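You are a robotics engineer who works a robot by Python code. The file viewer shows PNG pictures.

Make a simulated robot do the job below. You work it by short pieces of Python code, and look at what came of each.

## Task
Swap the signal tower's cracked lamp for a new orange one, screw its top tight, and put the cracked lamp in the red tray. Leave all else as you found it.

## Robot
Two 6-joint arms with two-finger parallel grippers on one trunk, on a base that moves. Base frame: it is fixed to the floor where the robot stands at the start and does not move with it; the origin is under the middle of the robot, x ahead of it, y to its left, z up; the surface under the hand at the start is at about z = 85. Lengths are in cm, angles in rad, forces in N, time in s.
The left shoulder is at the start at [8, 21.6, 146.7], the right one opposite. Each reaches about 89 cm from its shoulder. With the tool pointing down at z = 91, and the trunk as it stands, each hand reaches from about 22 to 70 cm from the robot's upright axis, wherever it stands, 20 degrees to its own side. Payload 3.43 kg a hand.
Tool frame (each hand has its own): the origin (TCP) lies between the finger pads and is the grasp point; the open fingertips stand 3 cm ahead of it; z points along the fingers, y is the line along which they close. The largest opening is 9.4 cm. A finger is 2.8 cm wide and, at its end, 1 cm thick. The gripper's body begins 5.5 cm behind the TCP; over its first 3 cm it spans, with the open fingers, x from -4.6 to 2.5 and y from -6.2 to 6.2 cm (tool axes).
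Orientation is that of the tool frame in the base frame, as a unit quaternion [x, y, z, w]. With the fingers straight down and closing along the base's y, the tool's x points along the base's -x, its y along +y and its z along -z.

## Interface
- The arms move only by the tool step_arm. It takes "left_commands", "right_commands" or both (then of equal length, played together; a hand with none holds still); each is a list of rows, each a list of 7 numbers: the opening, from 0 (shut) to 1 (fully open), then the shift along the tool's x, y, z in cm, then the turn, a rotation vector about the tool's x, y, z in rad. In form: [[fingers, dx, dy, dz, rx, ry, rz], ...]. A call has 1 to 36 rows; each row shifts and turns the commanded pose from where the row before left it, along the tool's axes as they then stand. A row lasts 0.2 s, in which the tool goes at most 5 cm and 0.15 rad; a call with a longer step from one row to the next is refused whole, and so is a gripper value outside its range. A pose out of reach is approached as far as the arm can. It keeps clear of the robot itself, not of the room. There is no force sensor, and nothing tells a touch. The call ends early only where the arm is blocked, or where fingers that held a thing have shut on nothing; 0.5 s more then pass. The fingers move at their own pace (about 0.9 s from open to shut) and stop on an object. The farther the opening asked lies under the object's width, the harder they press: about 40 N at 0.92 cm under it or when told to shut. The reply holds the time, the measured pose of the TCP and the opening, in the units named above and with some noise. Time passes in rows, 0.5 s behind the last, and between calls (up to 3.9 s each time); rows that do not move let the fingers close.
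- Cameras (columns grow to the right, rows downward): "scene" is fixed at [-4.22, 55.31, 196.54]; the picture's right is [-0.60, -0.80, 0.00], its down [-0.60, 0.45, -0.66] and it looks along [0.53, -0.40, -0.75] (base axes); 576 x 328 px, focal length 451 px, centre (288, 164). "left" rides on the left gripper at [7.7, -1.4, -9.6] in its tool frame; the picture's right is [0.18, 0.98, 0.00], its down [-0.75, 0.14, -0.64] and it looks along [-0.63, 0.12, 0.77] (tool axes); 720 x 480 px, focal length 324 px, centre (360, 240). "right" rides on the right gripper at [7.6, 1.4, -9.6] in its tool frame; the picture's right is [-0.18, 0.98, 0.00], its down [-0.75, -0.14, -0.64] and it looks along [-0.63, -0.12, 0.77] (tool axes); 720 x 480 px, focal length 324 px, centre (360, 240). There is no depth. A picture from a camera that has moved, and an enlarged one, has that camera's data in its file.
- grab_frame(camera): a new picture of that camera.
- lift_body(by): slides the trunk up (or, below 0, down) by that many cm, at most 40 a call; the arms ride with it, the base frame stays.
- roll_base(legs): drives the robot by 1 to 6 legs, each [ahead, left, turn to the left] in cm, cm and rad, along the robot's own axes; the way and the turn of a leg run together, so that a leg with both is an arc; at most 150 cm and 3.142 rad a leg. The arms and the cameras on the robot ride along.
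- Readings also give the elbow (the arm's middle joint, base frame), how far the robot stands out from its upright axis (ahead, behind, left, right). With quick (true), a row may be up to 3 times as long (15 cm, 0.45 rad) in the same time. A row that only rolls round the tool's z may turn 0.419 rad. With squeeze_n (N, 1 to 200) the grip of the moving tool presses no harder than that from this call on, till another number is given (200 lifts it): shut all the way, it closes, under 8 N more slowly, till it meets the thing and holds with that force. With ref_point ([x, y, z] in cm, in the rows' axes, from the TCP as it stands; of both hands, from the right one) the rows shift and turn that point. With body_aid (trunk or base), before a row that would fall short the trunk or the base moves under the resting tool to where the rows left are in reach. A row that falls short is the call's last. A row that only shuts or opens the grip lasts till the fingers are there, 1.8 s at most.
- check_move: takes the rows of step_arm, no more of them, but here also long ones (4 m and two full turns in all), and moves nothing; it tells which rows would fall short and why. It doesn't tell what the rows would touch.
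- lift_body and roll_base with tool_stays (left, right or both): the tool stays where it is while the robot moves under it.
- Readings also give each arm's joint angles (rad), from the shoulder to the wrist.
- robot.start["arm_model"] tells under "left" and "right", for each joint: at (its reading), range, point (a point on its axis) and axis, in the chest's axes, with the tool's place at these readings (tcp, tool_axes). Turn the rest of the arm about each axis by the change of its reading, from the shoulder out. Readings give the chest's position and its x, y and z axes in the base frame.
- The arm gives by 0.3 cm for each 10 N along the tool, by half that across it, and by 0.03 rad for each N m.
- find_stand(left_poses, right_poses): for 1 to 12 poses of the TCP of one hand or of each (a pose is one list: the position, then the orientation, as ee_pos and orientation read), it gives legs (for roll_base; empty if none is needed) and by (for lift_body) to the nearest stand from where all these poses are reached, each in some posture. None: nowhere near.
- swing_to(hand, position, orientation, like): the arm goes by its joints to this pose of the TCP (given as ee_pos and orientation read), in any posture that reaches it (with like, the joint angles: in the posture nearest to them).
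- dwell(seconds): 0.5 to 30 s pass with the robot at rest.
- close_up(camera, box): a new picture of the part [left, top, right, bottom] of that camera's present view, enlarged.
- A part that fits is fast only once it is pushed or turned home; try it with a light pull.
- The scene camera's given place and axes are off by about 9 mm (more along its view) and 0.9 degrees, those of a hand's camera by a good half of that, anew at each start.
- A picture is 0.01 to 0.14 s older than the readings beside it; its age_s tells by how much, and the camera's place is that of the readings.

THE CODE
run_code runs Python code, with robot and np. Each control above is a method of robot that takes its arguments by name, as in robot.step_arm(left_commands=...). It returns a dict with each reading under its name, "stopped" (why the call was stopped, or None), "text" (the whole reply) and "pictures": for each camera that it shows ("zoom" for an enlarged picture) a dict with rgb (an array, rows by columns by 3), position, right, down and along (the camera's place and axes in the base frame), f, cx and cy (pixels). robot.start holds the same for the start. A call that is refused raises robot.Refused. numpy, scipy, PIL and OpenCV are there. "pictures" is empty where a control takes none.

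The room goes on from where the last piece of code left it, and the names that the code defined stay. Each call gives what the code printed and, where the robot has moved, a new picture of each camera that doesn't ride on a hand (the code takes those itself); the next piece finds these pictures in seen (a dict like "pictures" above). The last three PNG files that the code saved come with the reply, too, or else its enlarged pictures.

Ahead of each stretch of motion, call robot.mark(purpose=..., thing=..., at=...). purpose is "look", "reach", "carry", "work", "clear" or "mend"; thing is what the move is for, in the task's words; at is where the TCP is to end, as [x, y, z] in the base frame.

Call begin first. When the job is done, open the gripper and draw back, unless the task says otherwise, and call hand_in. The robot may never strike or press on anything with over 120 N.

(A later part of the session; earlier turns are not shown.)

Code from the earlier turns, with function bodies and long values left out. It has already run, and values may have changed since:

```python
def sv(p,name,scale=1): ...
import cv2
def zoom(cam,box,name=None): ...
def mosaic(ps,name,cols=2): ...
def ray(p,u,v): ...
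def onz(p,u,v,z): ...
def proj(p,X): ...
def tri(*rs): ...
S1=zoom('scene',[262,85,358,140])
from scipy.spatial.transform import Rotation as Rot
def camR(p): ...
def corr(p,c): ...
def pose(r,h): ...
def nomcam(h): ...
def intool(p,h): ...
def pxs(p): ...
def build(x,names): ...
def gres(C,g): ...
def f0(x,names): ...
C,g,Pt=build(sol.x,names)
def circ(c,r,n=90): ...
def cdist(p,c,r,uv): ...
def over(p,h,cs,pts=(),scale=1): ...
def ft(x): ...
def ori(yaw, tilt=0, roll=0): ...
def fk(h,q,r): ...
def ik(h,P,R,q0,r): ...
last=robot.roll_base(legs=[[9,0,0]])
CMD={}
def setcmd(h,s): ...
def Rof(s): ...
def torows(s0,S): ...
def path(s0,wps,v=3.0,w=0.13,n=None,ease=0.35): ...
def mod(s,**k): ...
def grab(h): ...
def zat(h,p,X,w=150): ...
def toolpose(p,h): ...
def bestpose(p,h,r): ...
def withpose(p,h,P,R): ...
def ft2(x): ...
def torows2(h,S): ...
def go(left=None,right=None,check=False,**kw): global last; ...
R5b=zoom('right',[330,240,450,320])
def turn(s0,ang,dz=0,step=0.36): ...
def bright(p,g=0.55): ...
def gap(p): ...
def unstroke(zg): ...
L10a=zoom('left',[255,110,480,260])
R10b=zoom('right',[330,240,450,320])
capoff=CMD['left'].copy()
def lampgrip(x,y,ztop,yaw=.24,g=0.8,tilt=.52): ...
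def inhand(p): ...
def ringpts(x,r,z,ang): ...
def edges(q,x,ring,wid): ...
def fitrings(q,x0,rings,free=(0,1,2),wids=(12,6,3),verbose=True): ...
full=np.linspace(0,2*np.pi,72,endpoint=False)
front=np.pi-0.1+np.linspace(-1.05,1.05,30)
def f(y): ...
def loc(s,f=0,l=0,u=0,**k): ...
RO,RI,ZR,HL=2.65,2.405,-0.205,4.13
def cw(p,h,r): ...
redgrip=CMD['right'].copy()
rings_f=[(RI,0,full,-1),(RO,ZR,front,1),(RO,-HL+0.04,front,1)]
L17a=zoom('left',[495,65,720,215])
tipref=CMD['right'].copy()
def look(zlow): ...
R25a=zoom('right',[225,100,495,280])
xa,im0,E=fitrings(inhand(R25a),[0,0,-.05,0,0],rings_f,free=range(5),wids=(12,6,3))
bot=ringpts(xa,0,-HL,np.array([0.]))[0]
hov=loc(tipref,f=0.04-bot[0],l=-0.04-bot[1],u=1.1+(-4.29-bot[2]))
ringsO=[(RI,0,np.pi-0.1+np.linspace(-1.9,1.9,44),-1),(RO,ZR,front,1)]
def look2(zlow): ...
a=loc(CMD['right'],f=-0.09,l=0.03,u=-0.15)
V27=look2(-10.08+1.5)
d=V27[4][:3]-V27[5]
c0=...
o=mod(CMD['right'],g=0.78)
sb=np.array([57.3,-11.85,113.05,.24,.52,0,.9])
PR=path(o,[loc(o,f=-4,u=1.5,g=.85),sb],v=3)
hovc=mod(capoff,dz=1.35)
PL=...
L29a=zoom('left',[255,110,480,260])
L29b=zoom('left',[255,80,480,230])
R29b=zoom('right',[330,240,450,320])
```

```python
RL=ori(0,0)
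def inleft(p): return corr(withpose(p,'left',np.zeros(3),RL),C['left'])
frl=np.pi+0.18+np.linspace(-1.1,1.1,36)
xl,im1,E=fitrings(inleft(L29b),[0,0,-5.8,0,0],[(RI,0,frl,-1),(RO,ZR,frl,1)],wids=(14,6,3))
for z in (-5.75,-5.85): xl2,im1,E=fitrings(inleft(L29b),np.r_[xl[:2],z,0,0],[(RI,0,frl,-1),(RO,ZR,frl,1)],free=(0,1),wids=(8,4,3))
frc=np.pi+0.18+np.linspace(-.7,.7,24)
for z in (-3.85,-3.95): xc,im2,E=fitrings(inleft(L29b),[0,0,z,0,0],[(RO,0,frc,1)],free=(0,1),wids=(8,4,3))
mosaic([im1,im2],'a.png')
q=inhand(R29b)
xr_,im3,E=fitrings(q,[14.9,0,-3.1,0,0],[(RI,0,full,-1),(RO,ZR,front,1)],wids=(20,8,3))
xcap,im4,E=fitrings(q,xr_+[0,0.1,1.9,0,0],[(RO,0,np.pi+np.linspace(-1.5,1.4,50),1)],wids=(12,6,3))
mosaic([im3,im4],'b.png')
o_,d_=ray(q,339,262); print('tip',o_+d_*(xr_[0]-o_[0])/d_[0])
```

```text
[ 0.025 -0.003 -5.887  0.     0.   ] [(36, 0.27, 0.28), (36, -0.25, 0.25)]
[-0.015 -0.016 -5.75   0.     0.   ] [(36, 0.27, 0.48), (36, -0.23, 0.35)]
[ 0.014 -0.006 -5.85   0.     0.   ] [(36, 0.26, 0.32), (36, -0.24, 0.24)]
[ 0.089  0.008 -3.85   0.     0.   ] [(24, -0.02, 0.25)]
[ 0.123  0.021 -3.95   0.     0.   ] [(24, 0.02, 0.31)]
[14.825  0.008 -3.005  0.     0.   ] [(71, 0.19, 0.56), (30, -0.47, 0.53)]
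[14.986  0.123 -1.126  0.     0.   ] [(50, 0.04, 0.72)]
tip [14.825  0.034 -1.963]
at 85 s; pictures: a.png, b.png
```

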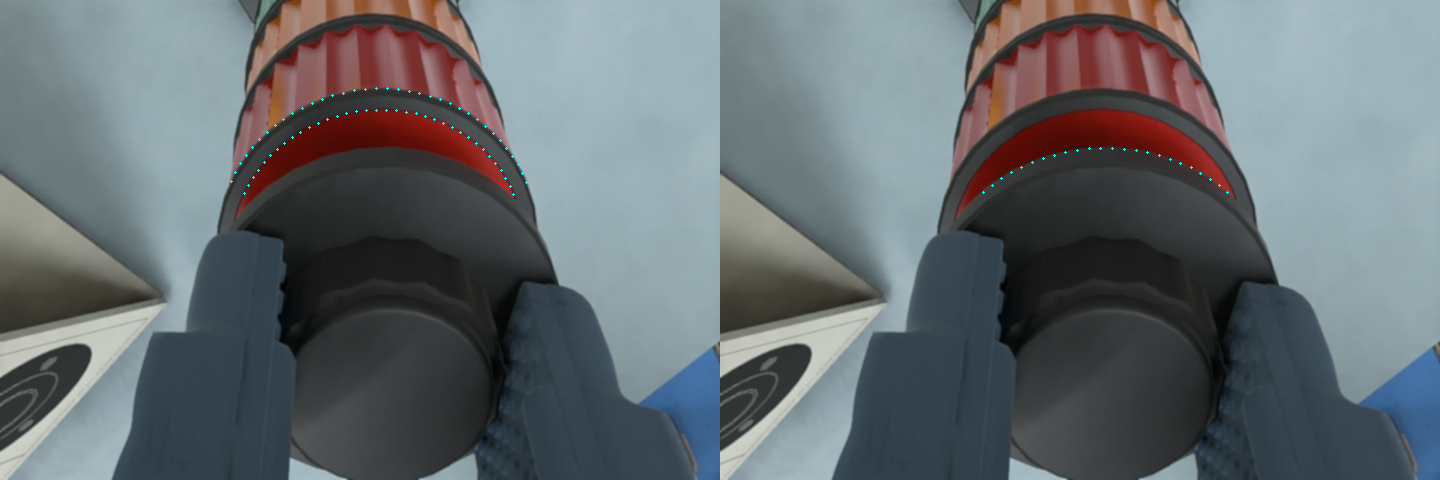

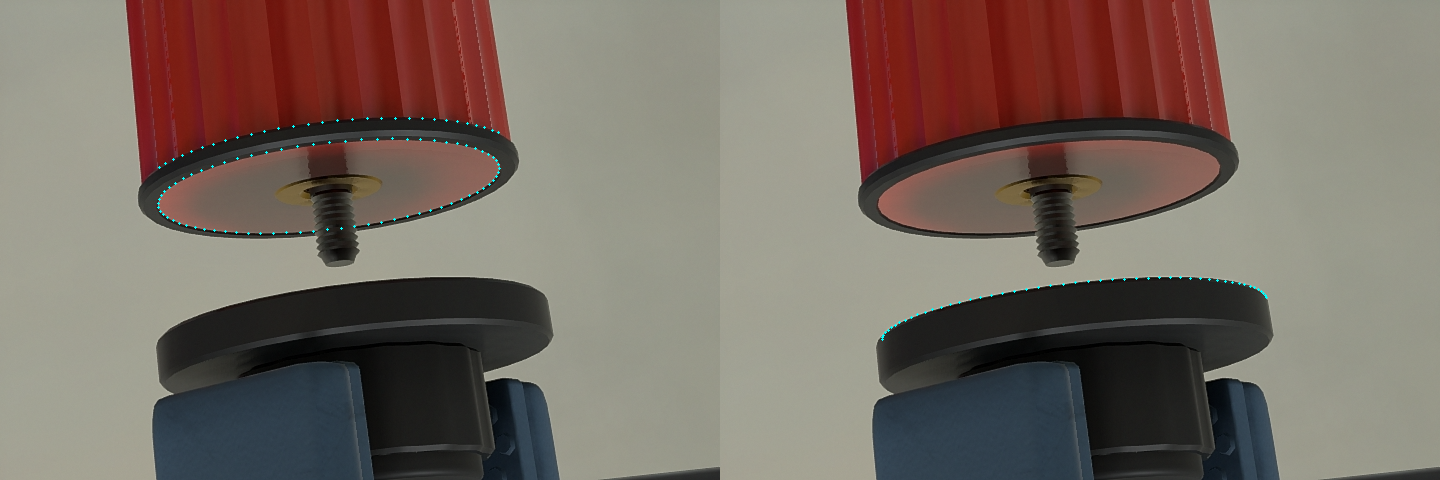

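```python
a=mod(CMD['left'],dx=0.09,dy=-0.08,dz=-0.35)
st30=go([a,mod(a,dz=-.4),mod(a,dz=-.85),mod(a,z=114.25)])
def capview(name='a.png'):
    La_=zoom('left',[255,110,480,260]); Rb_=zoom('right',[328,241,448,321])
    mosaic([bright(La_),bright(Rb_)],name); print(gap(Rb_)); return La_,Rb_
V30=capview()
```

```text
t 86.5 rows 4 stopped None chest [8.79, 0.13, 146.65]
  left [ 72.27  -7.8  114.46] err [-0.1   0.18  0.21] fk [0.007 0.166 0.304] rot [-0.006  0.003  0.002] w 3.25 q [-0.487, 0.951, 0.0, 0.937, 0.007, -1.888, 2.89]
[41 40 39 40 35 24 24 26 31 29 29 30 30 29 29 28 27 65 75 72 72 72 78 42
 12 13 13 21 15 12 10  9  7  7  6  5  5  5  5  5  5  4  4  2  5 24 21 19
 31 31 30 30 30 29 30 30 30 30 30 30 30 30 30 30 30 30 30 30 30 30 30 30
 30 29 30 30 30 30 30 30 30 30 29 27 58 70 68 68 68 72 45 26 29 29 29 29
 29 28 28 28 28 27 28 27 26 26 24 24 23 24]
at 87 s; pictures: scene, a.png
```

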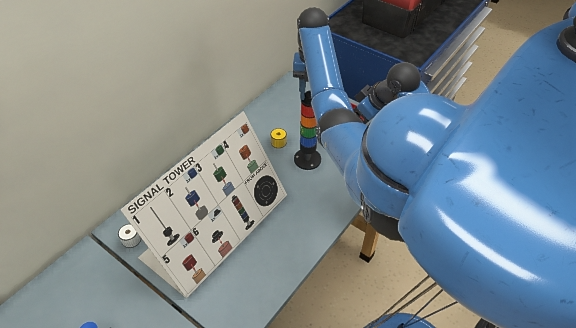

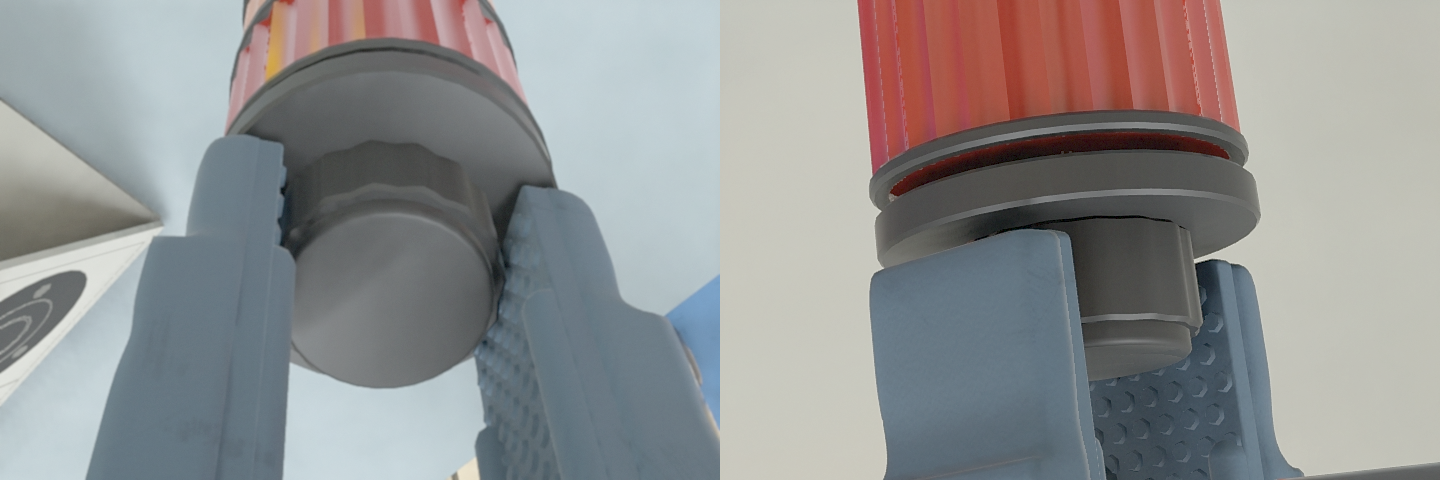

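```python
robot.mark(purpose='work',thing="signal tower's top",at=[72.33,-7.95,114.0])
c0=mod(CMD['left'],dz=-0.04)
st31=go(turn(c0,-5.77,-0.14,step=0.4))
V31=capview()
```

```text
t 90.1 rows 16 stopped None chest [8.8, 0.17, 146.64]
  left [ 72.36  -7.82 114.35] err [-0.01  0.16  0.28] fk [0.002 0.216 0.406] rot [-0.001 -0.002 -0.003] w 3.27 q [-0.489, 0.948, 0.0, 0.941, 0.0, -1.887, -2.885]
[36 35 34 34 35 22 21 20 27 26 25 26 26 26 26 26 24 35 70 65 64 64 67 64
 10  1  3  6 12  9  7  7  6  5  4  3  3  2  8 15 13 17 28 26 26 26 26 26
 26 26 26 26 26 26 26 26 26 26 26 26 26 26 26 26 26 26 26 26 26 26 26 26
 26 26 26 26 25 27 68 63 63 62 63 65 26 24 27 27 27 27 26 26 26 26 26 26
 26 26 25 24 23 23 23 23  1  0  3 20 17 17]
at 90 s; pictures: scene, a.png
```

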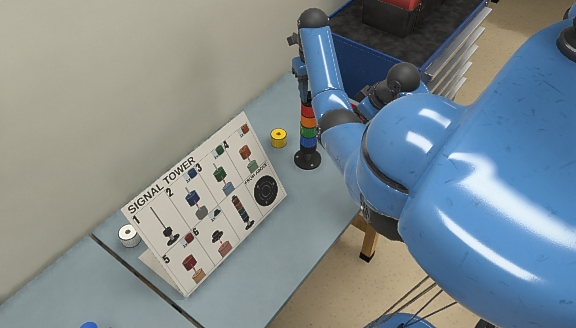

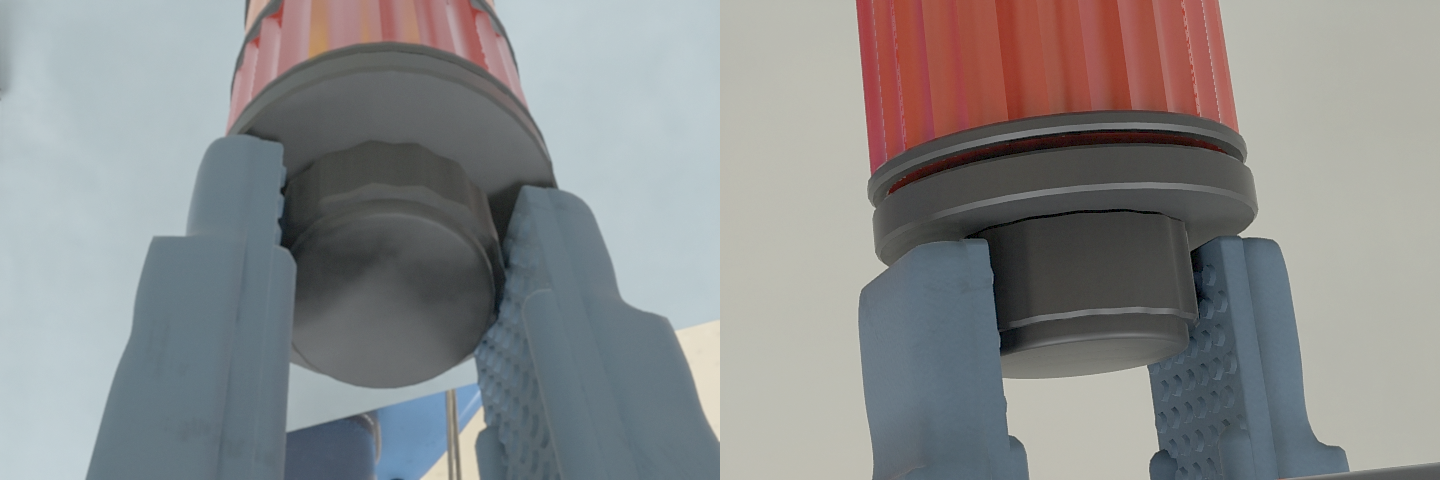

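```python
def stroke(zg,start=2.89,ang=-5.76):
    o=mod(CMD['left'],g=0.47); back=turn(mod(o,z=zg),start-o[5],0,step=0.4); c=mod(back[-1],g=0)
    return go([o]+back+[c]+turn(c,ang,ang/5.76*0.11,step=0.4))
st32=stroke(114.2); V32=capview('a.png')
assert not last['stopped']
st33=stroke(114.12); V33=capview('b.png')
```

```text
t 98.6 rows 34 stopped None chest [8.78, 0.07, 146.62]
  left [ 72.2   -7.97 114.28] err [-0.17  0.01  0.19] fk [-0.124  0.163  0.187] rot [-0.    -0.    -0.004] w 3.23 q [-0.489, 0.944, 0.0, 0.944, 0.0, -1.888, -2.876]
[37 36 36 36 36 36 19 18 19 28 26 27 26 27 26 27 26 24 40 69 65 64 63 66
 60  8  0  2  2  9  7  6  8 13 11 14 28 26 26 26 26 26 26 26 26 26 26 26
 27 26 26 26 26 26 26 26 26 26 26 26 26 26 27 26 26 26 26 26 26 26 25 27
 68 66 64 64 65 67 26 23 27 27 27 27 27 27 27 27 27 27 27 26 26 26 25 24
 23 25  9  0  1 17 18 18 17 18 18 18 18 19]
t 107.1 rows 34 stopped None chest [8.81, 0.08, 146.62]
  left [ 72.37  -7.89 114.09] err [0.   0.09 0.08] fk [-0.011  0.085  0.161] rot [-0.004 -0.003 -0.003] w 3.27 q [-0.489, 0.944, 0.0, 0.941, 0.002, -1.88, -2.875]
[38 37 37 36 35 38 22 19 19 27 28 27 27 27 27 27 27 26 26 70 65 62 62 64
 72 13  9 13 12 26 28 27 27 27 27 27 27 27 27 27 27 27 27 27 27 27 27 27
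 27 27 27 27 27 27 27 27 27 27 27 27 27 27 27 26 25 54 68 65 64 65 68 45
 26 27 28 28 28 28 28 28 28 27 27 27 27 27 27 26 25 24 24 24 19  0  0  7
 21 19 19 19 19 20 20 20 20 20 20 20 20 20]
at 107 s; pictures: scene, a.png, b.png
```

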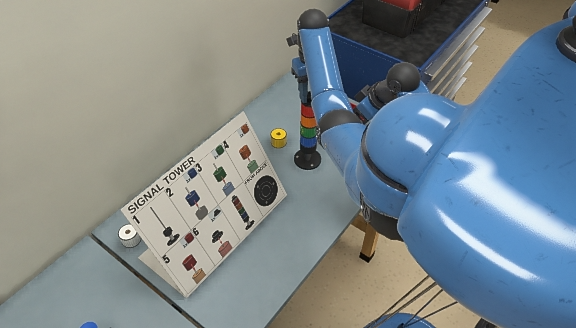

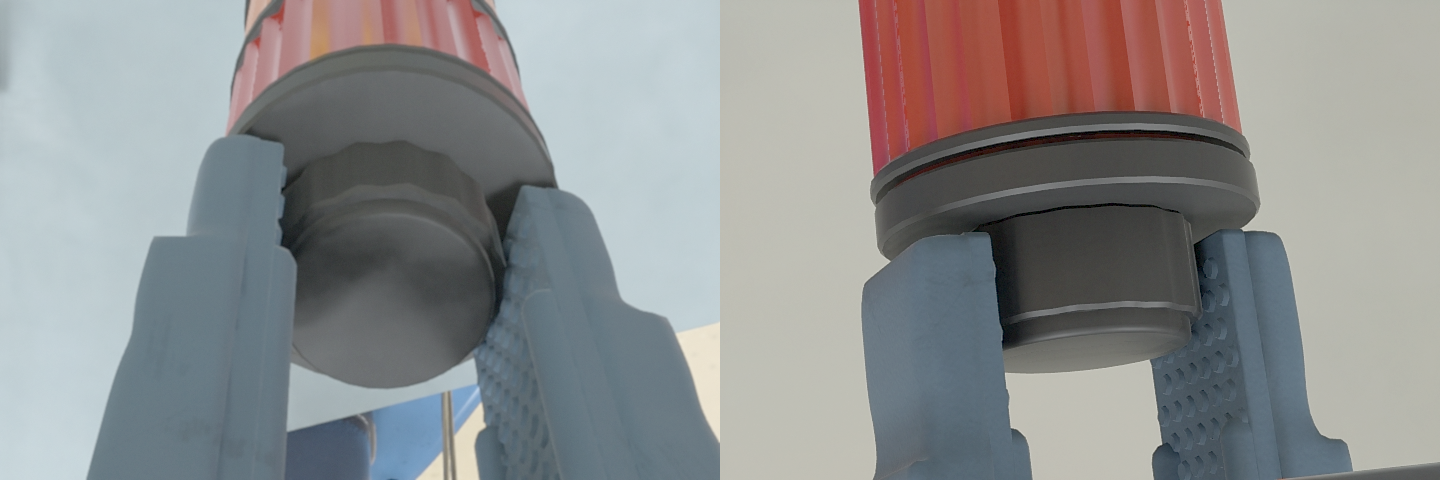

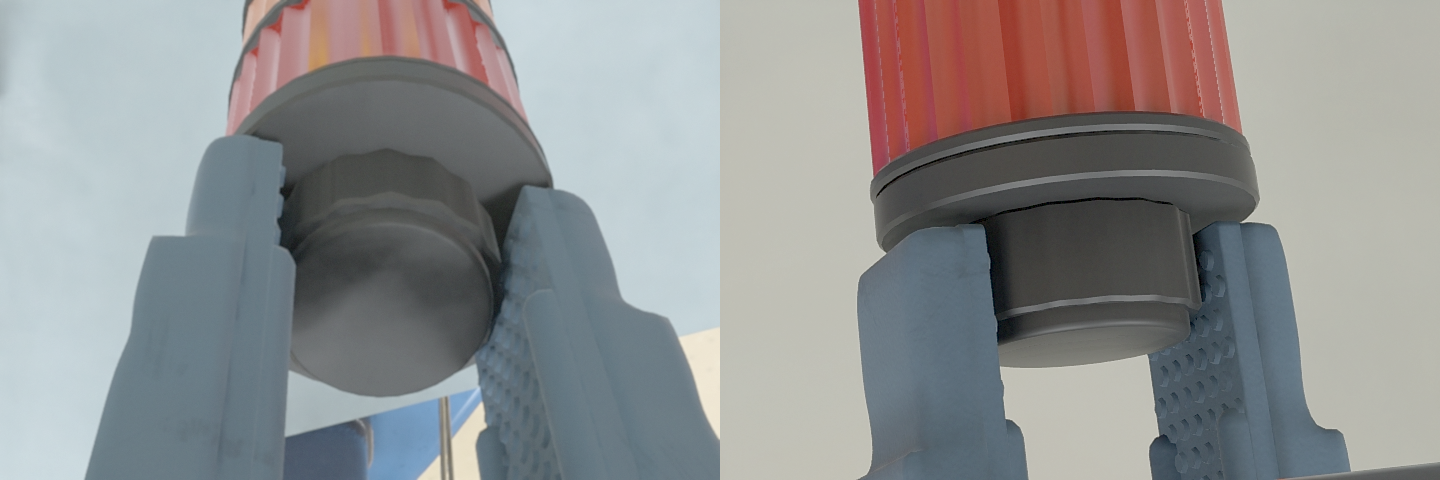

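```python
o=mod(CMD['left'],g=0.47); back=turn(mod(o,z=114.05,x=72.33),-0.05-o[5],0,step=0.4); c=mod(back[-1],g=0)
go([o]+back+[c])
K0=zoom('left',[315,135,435,215])
st34=go(turn(c,-1.75,-0.03,step=0.3))
K1=zoom('left',[315,135,435,215]); R34=zoom('right',[328,241,448,321]); print(gap(R34))
mosaic([bright(K0),bright(K1),bright(R34)],'a.png')
```

```text
t 111.1 rows 11 stopped None chest [8.81, 0.07, 146.62]
  left [ 72.21  -7.97 114.09] err [-0.12  0.01  0.04] fk [-0.105  0.127  0.051] rot [0.001 0.002 0.002] w 3.24 q [-0.49, 0.944, 0.0, 0.939, 0.0, -1.885, -0.049]
t 112.9 rows 7 stopped None chest [8.76, -0.07, 146.69]
  left [ 72.13  -7.83 113.98] err [-0.2   0.15 -0.04] fk [-0.111  0.003  0.138] rot [-0.002  0.     0.006] w 3.24 q [-0.489, 0.942, 0.0, 0.941, 0.002, -1.883, -1.796]
[39 39 38 41 23 22 22 29 29 28 28 28 28 28 27 26 30 59 55 52 52 54 55 14
 12 17 29 27 27 27 27 27 26 26 26 27 27 26 26 26 26 26 26 26 26 27 26 26
 26 26 26 26 26 26 26 26 26 26 26 26 25 28 38 37 36 37 38 33 15 15 15 14
 13 12 11  9  9  7  7  6  6  6  6  5 16 22 30 35 36 37 39 43 47 50 50 50
 51 51 52 51 51 52 53 52 53 53 53 54 54 54]
at 113 s; pictures: scene, a.png
```

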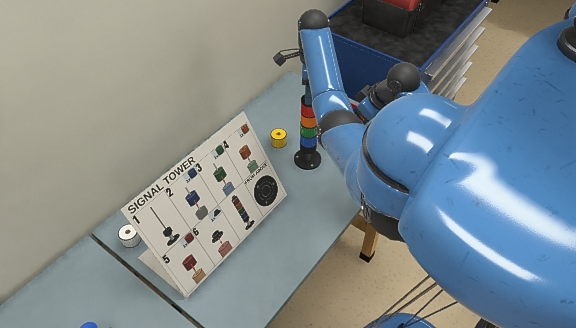

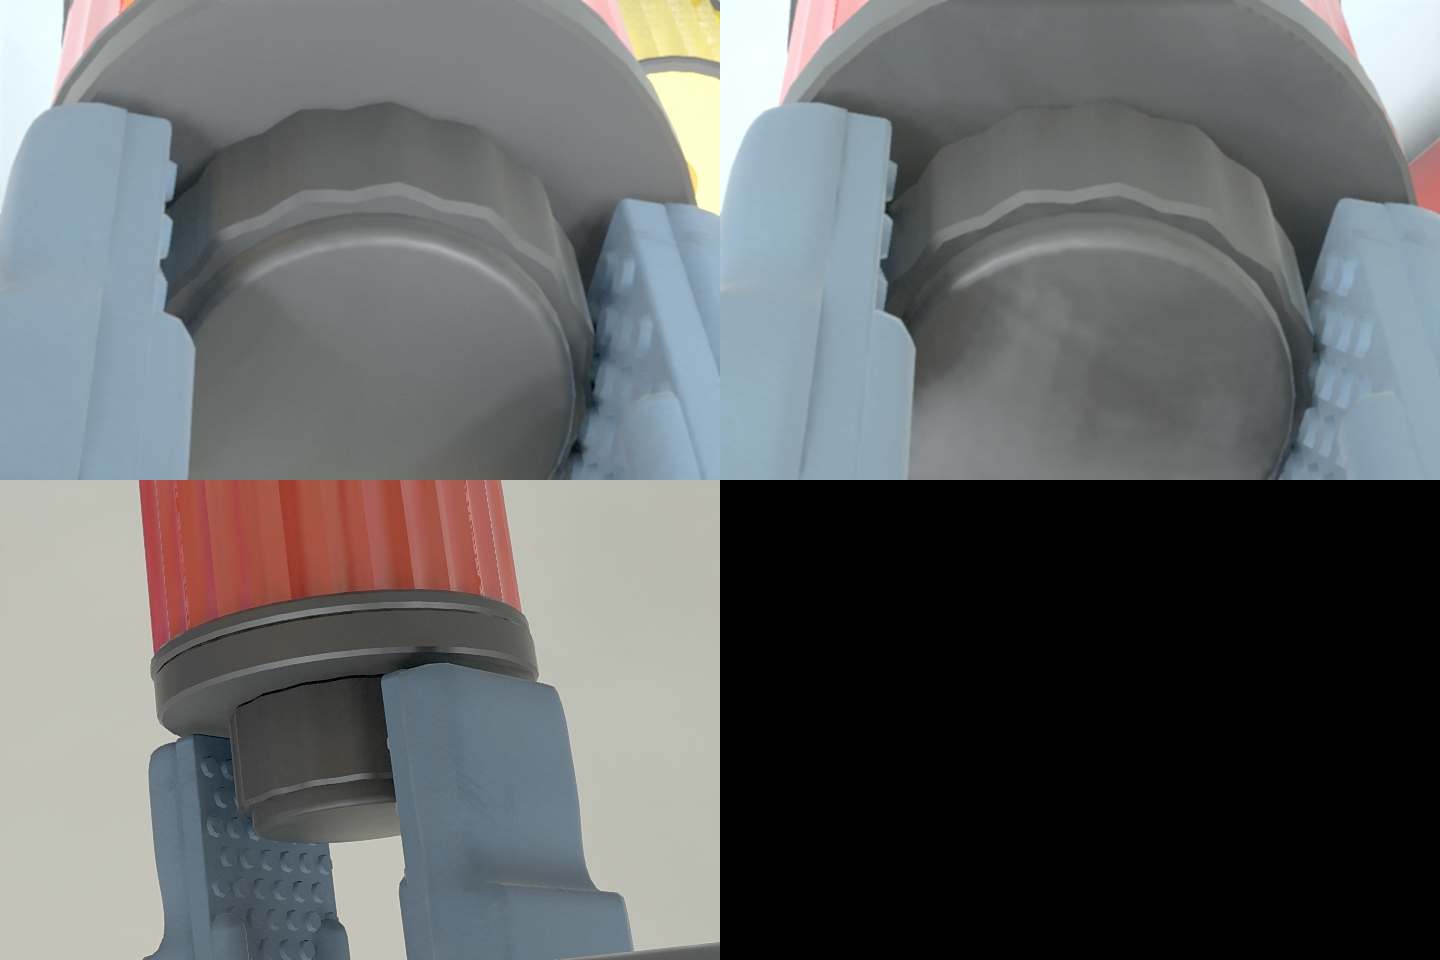

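```python
st35=go(turn(CMD['left'],-0.55,-0.01,step=0.2))
K2=zoom('left',[315,135,435,215]); R35=zoom('right',[328,241,448,321]); print(gap(R35))
P,R=pose(last,'left'); print(Rot.from_matrix(R@Rof(CMD['left']).T).as_rotvec())
mosaic([bright(K1),bright(K2),bright(R35),bright(R5b)],'a.png')
```

```text
t 114.0 rows 4 stopped None chest [8.89, 0.1, 146.52]
  left [ 72.31  -7.88 113.96] err [-0.02  0.1  -0.05] fk [-0.031  0.2   -0.047] rot [-0.001  0.002  0.015] w 3.29 q [-0.489, 0.942, 0.0, 0.942, 0.002, -1.885, -2.337]
[37 36 36 36 36 30 20 20 23 28 27 27 27 27 27 27 26 25 57 64 61 61 62 65
 38  9 10 27 27 27 27 27 27 27 27 27 27 27 27 27 27 27 27 27 27 27 27 27
 27 27 27 27 27 27 27 27 27 27 27 27 27 27 25 56 66 64 64 65 68 42 25 27
 28 27 27 27 27 26 26 26 25 24 24 23 22 22 20 20 19 19  1  1  2 16 15 15
 14 15 15 15 16 16 16 16 16 17 16 16 17 17]
[-0.     0.002  0.016]
at 114 s; pictures: scene, a.png
```

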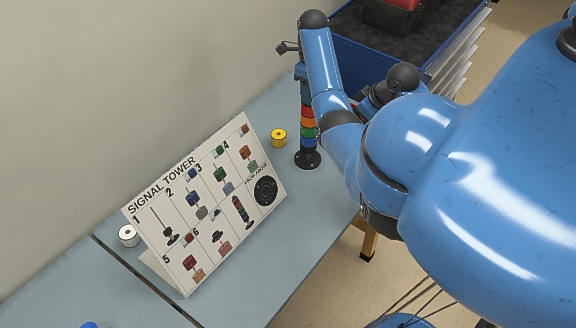

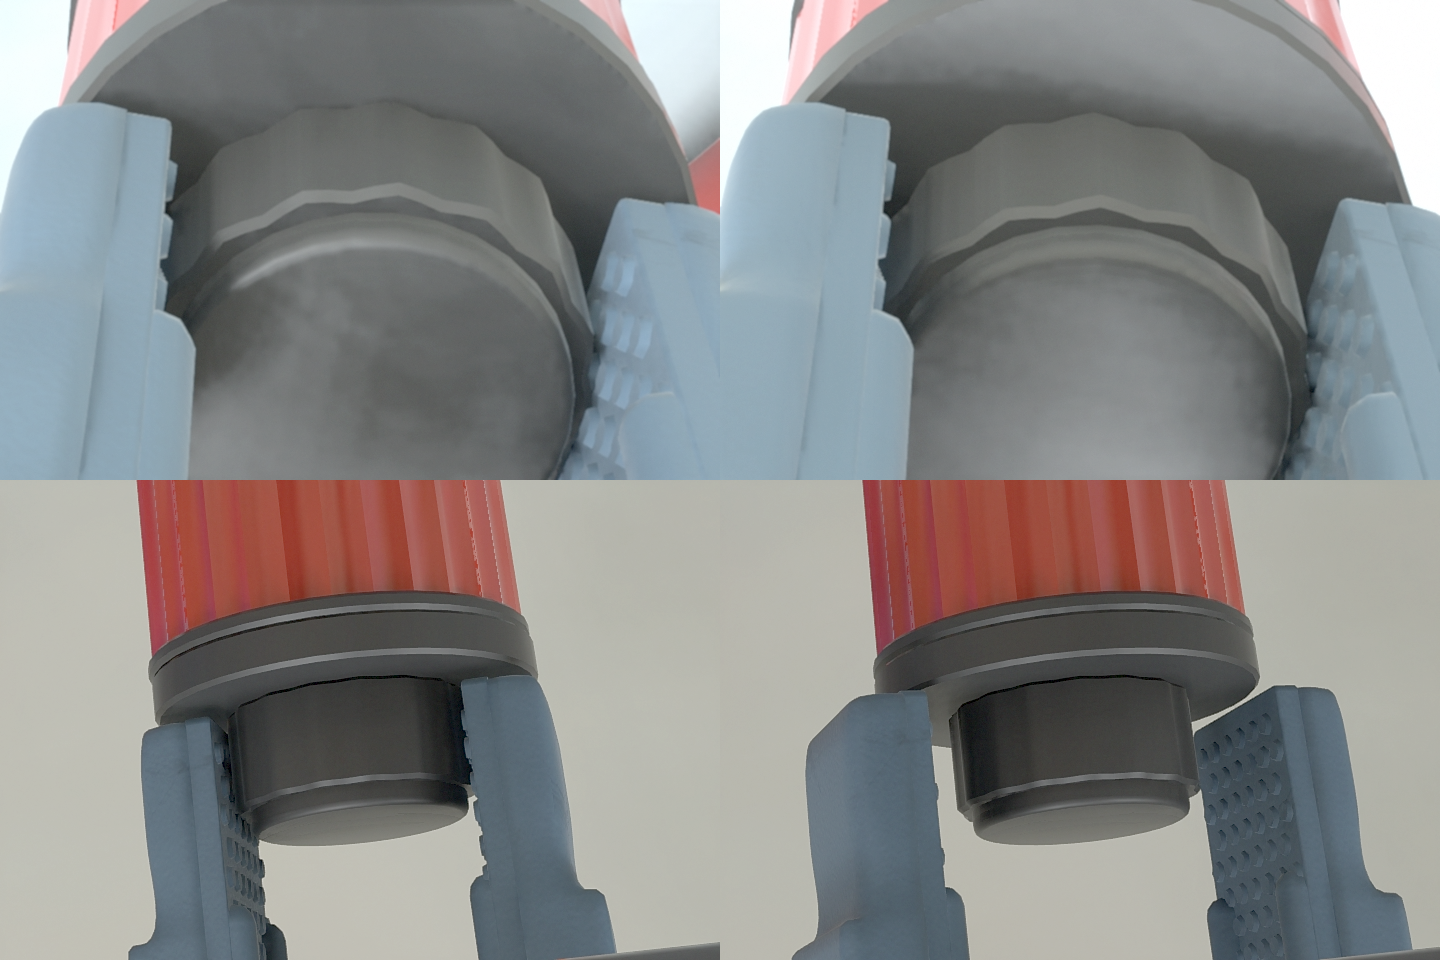

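```python
st36=go(turn(CMD['left'],-0.22,0,step=0.12))
K3=zoom('left',[315,135,435,215]); R36=zoom('right',[328,241,448,321]); print(gap(R36))
P,R=pose(last,'left'); print(Rot.from_matrix(R@Rof(CMD['left']).T).as_rotvec())
cropk=lambda p: cv2.resize(bright(p,.45)[160:360,200:500],None,fx=2.4,fy=2.4,interpolation=cv2.INTER_CUBIC)
mosaic([bright(K2),bright(K3),cropk(R35),cropk(R36)],'a.png')
```

```text
t 114.8 rows 3 stopped None chest [8.88, 0.11, 146.52]
  left [ 72.35  -7.9  113.98] err [ 0.02  0.08 -0.03] fk [ 0.03   0.202 -0.039] rot [0.001 0.003 0.015] w 3.24 q [-0.489, 0.946, 0.0, 0.934, 0.0, -1.883, -2.557]
[38 38 38 38 39 29 22 21 26 29 29 28 28 28 28 29 28 26 65 67 64 64 65 70
 34  8 10 29 29 28 28 28 28 28 29 28 28 28 28 28 28 28 28 29 28 28 28 29
 29 29 28 28 28 29 28 28 28 28 29 28 28 27 26 67 70 68 68 68 74 36 26 28
 29 28 29 28 28 28 28 28 28 27 27 26 26 25 24 24 24 22  1  1  5 22 19 20
 20 19 20 20 20 21 20 20 20 20 20 21 21 21]
[0.002 0.004 0.016]
at 115 s; pictures: scene, a.png
```

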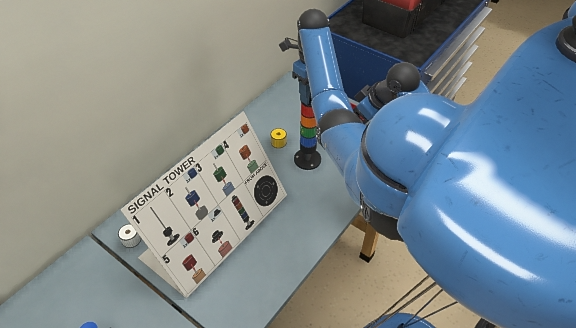

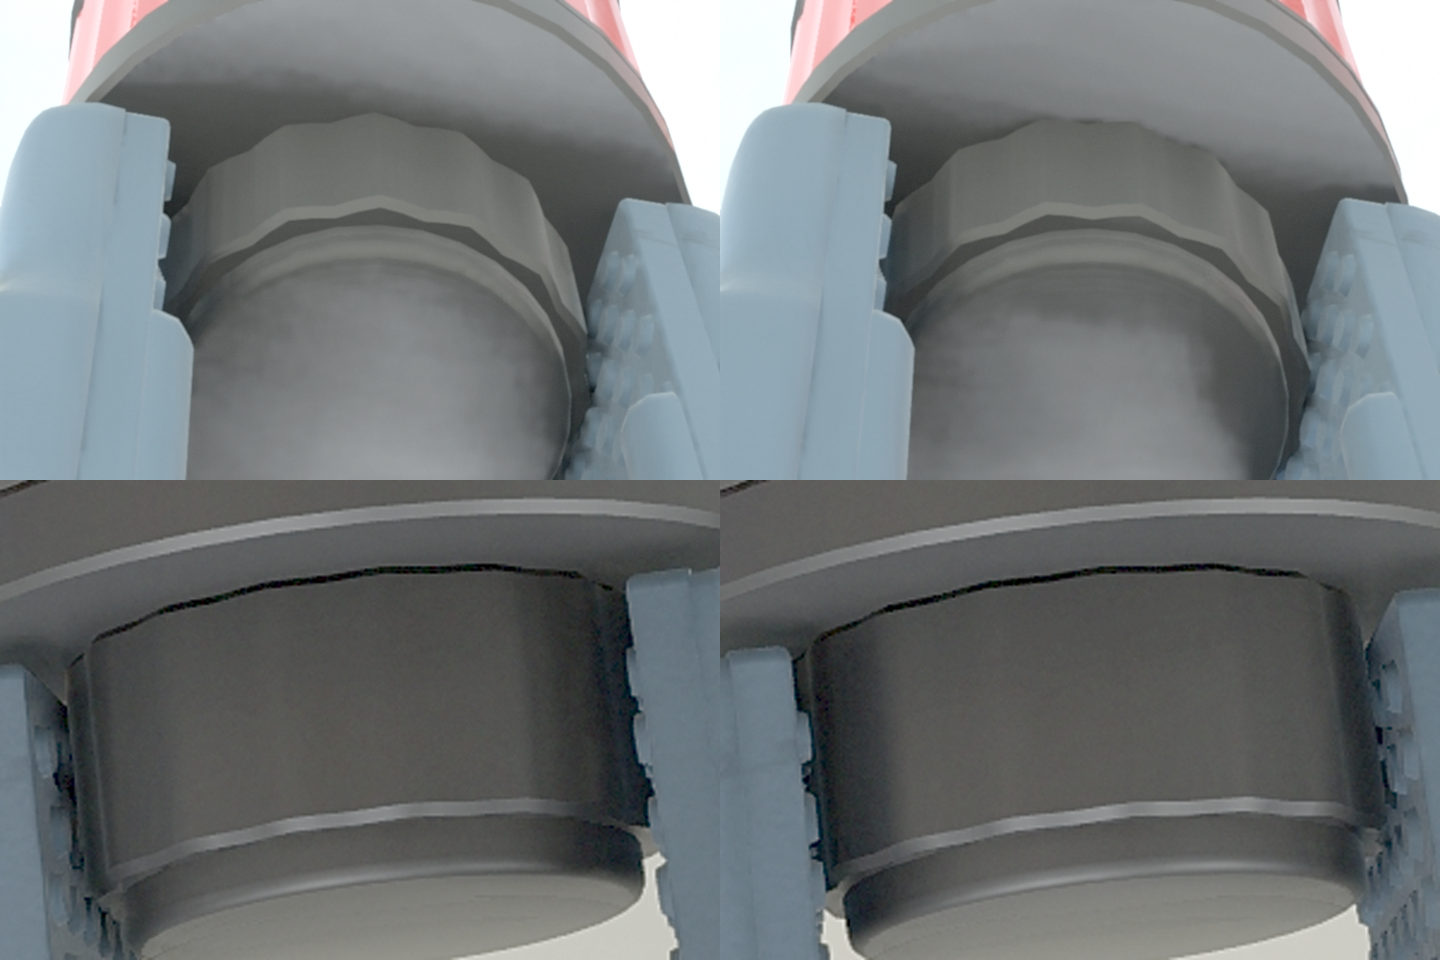

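```python
o=mod(CMD['left'],g=0.55)
end=mod(o,x=63.5,y=3,z=117.5,yaw=-.38,tilt=.45,g=1)
PL=[o]+path(o,[mod(o,dz=3,g=.7,tilt=.03),mod(o,x=69,y=-4,z=118.3,yaw=-.45,tilt=.26,g=.9),end],v=2.8,w=.11)
print(go(PL,check=True))
robot.mark(purpose='clear',thing="signal tower's top",at=list(map(float,end[:3])))
st37=go(PL)
R37=grab('right'); R37b=zoom('right',[328,241,448,321]); S37=zoom('scene',[262,85,358,140]); S37b=zoom('scene',[255,80,385,195]); L37=grab('left')
mosaic([R37,bright(R37b),L37,S37b],'a.png'); mosaic([S1,S37],'b.png'); print(gap(R37b))
```

```text
every row is in reach
t 117.6 rows 10 stopped None chest [8.86, 0.07, 146.52]
  left [ 63.5    3.22 117.5 ] err [0.   0.22 0.  ] fk [-0.063  0.211 -0.021] rot [-0.006  0.002 -0.001] w 9.35 q [-0.374, 0.398, 0.0, 2.021, 0.01, -1.969, -2.571]
[33 33 32 32 34 21 18 18 23 23 23 22 22 22 22 23 22 21 52 47 45 45 46 51
 14  7 10 24 22 22 22 22 22 22 22 22 22 22 22 22 22 22 22 22 22 23 23 23
 23 22 23 23 23 23 23 23 23 23 23 23 23 20 26 69 64 64 63 64 66 32 34 35
 35 35 35 35 35 35 35 34 34 33 32 31 30 29 28 28 28 13  0  0  8 16 14 14
 15 15 15 15 16 16 16 16 16 16 16 16 16 17]
at 118 s; pictures: scene, a.png, b.png
```

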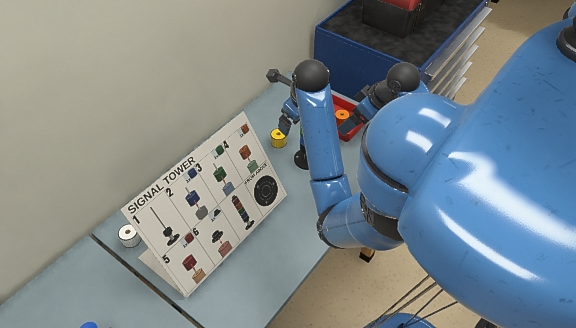

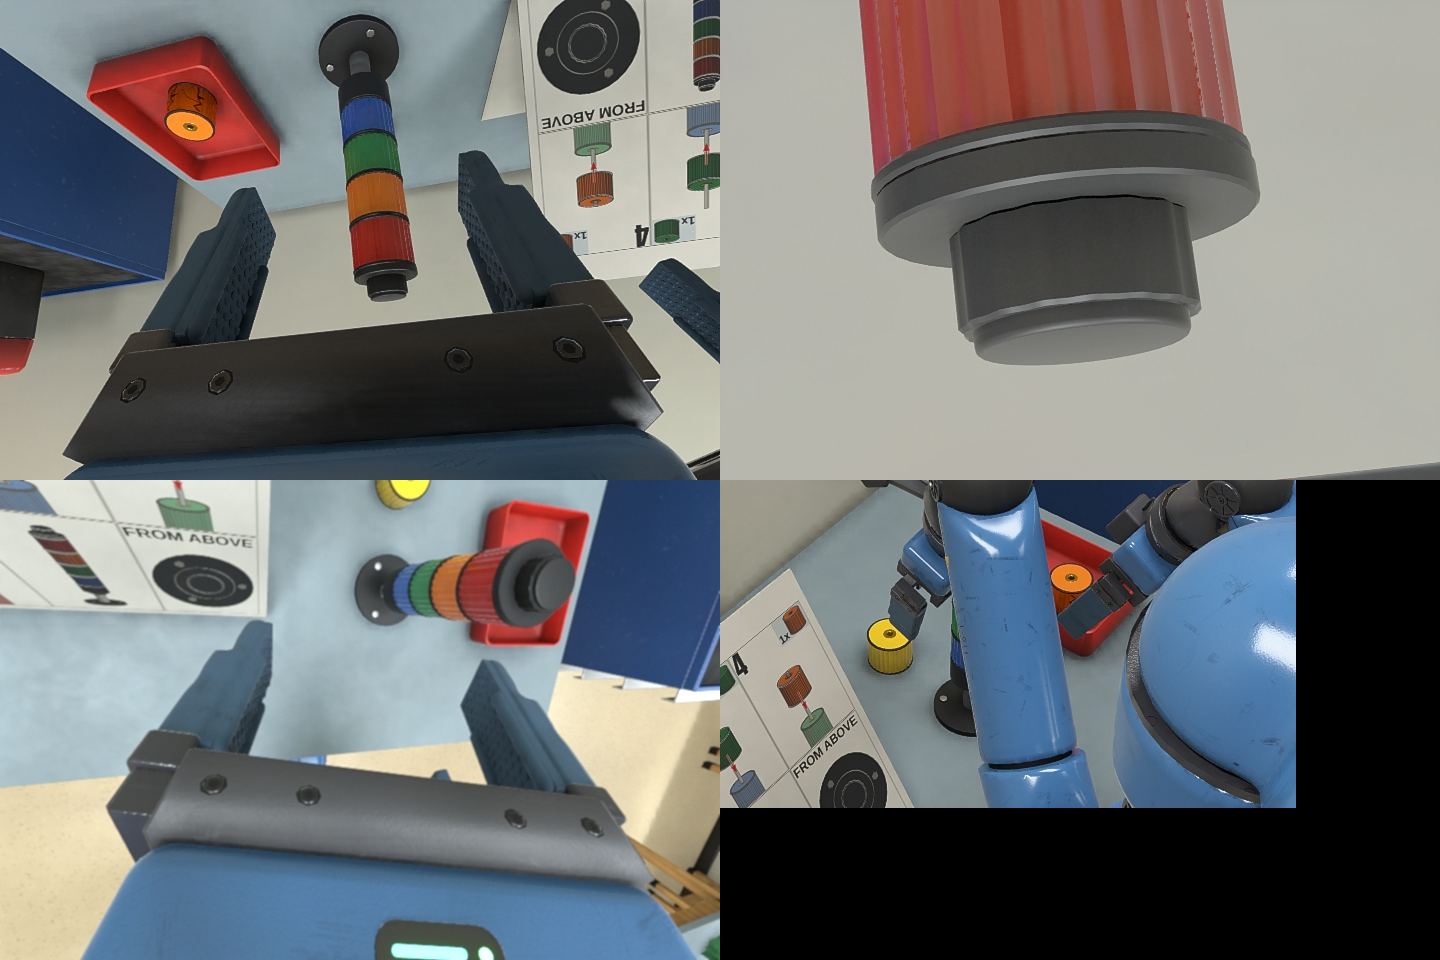

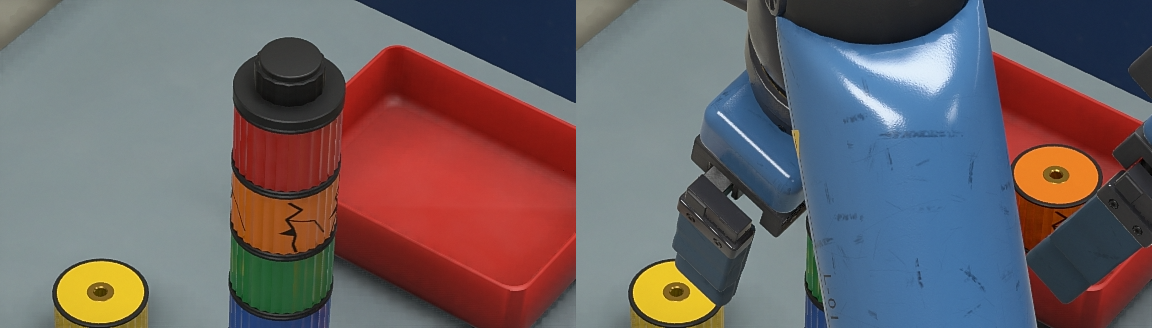

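```python
Lz=zoom('left',[450,50,600,150])
ck=lambda p: cv2.resize(bright(p,.45)[100:380,140:560],(720,480),interpolation=cv2.INTER_CUBIC)
mosaic([ck(R5b),ck(R37b),bright(Lz),zoom('right',[220,70,550,310])],'a.png')
```

```text
at 118 s; pictures: a.png
```

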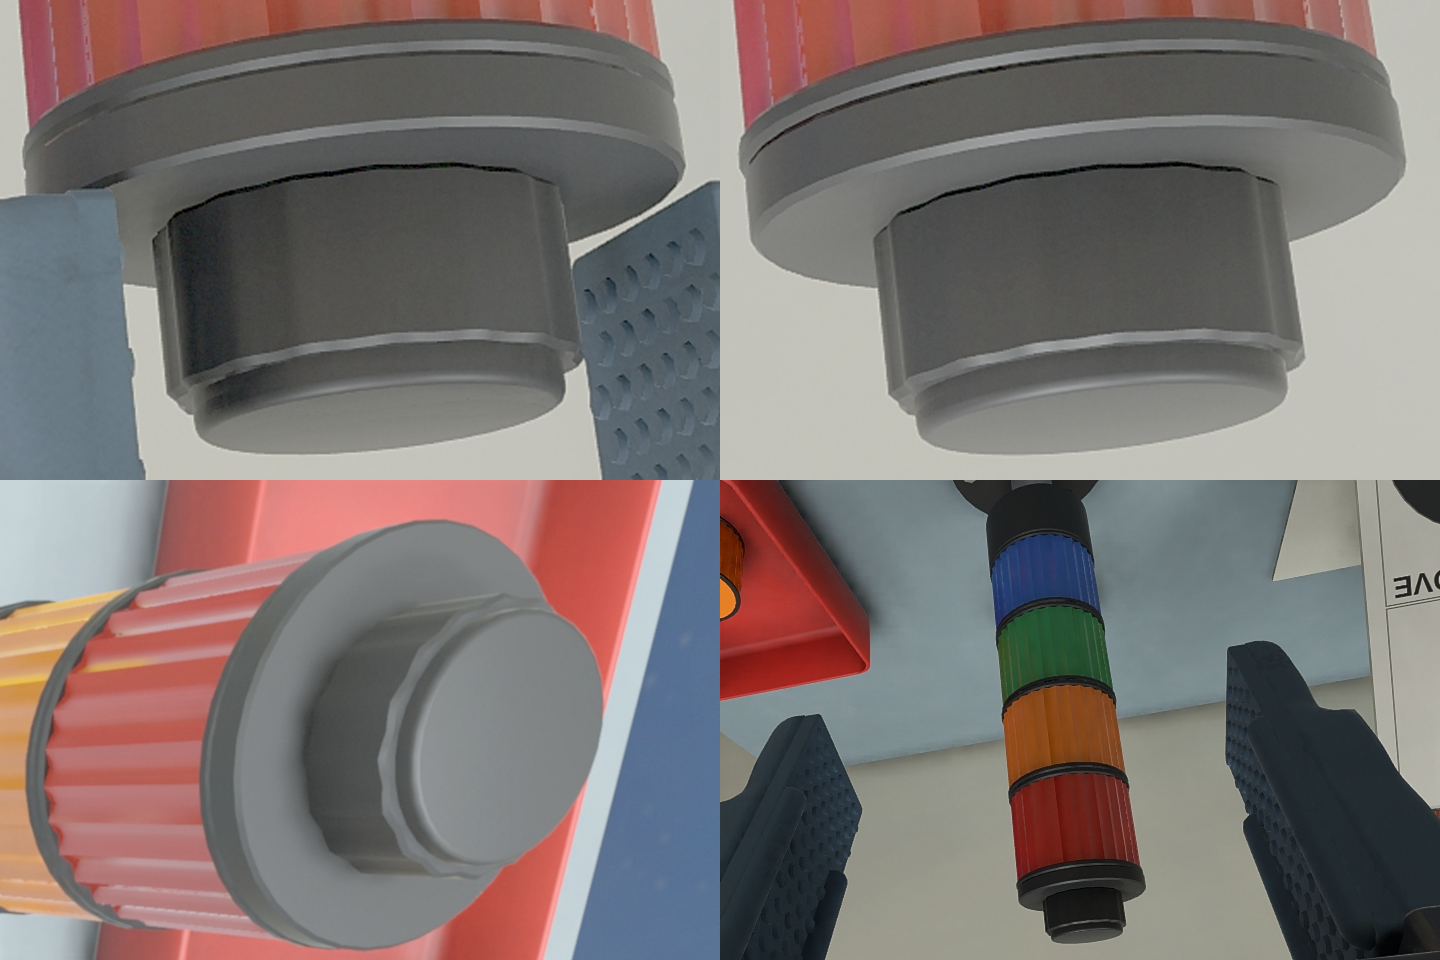

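Request:
hand_in()

```text
Handed in.
```

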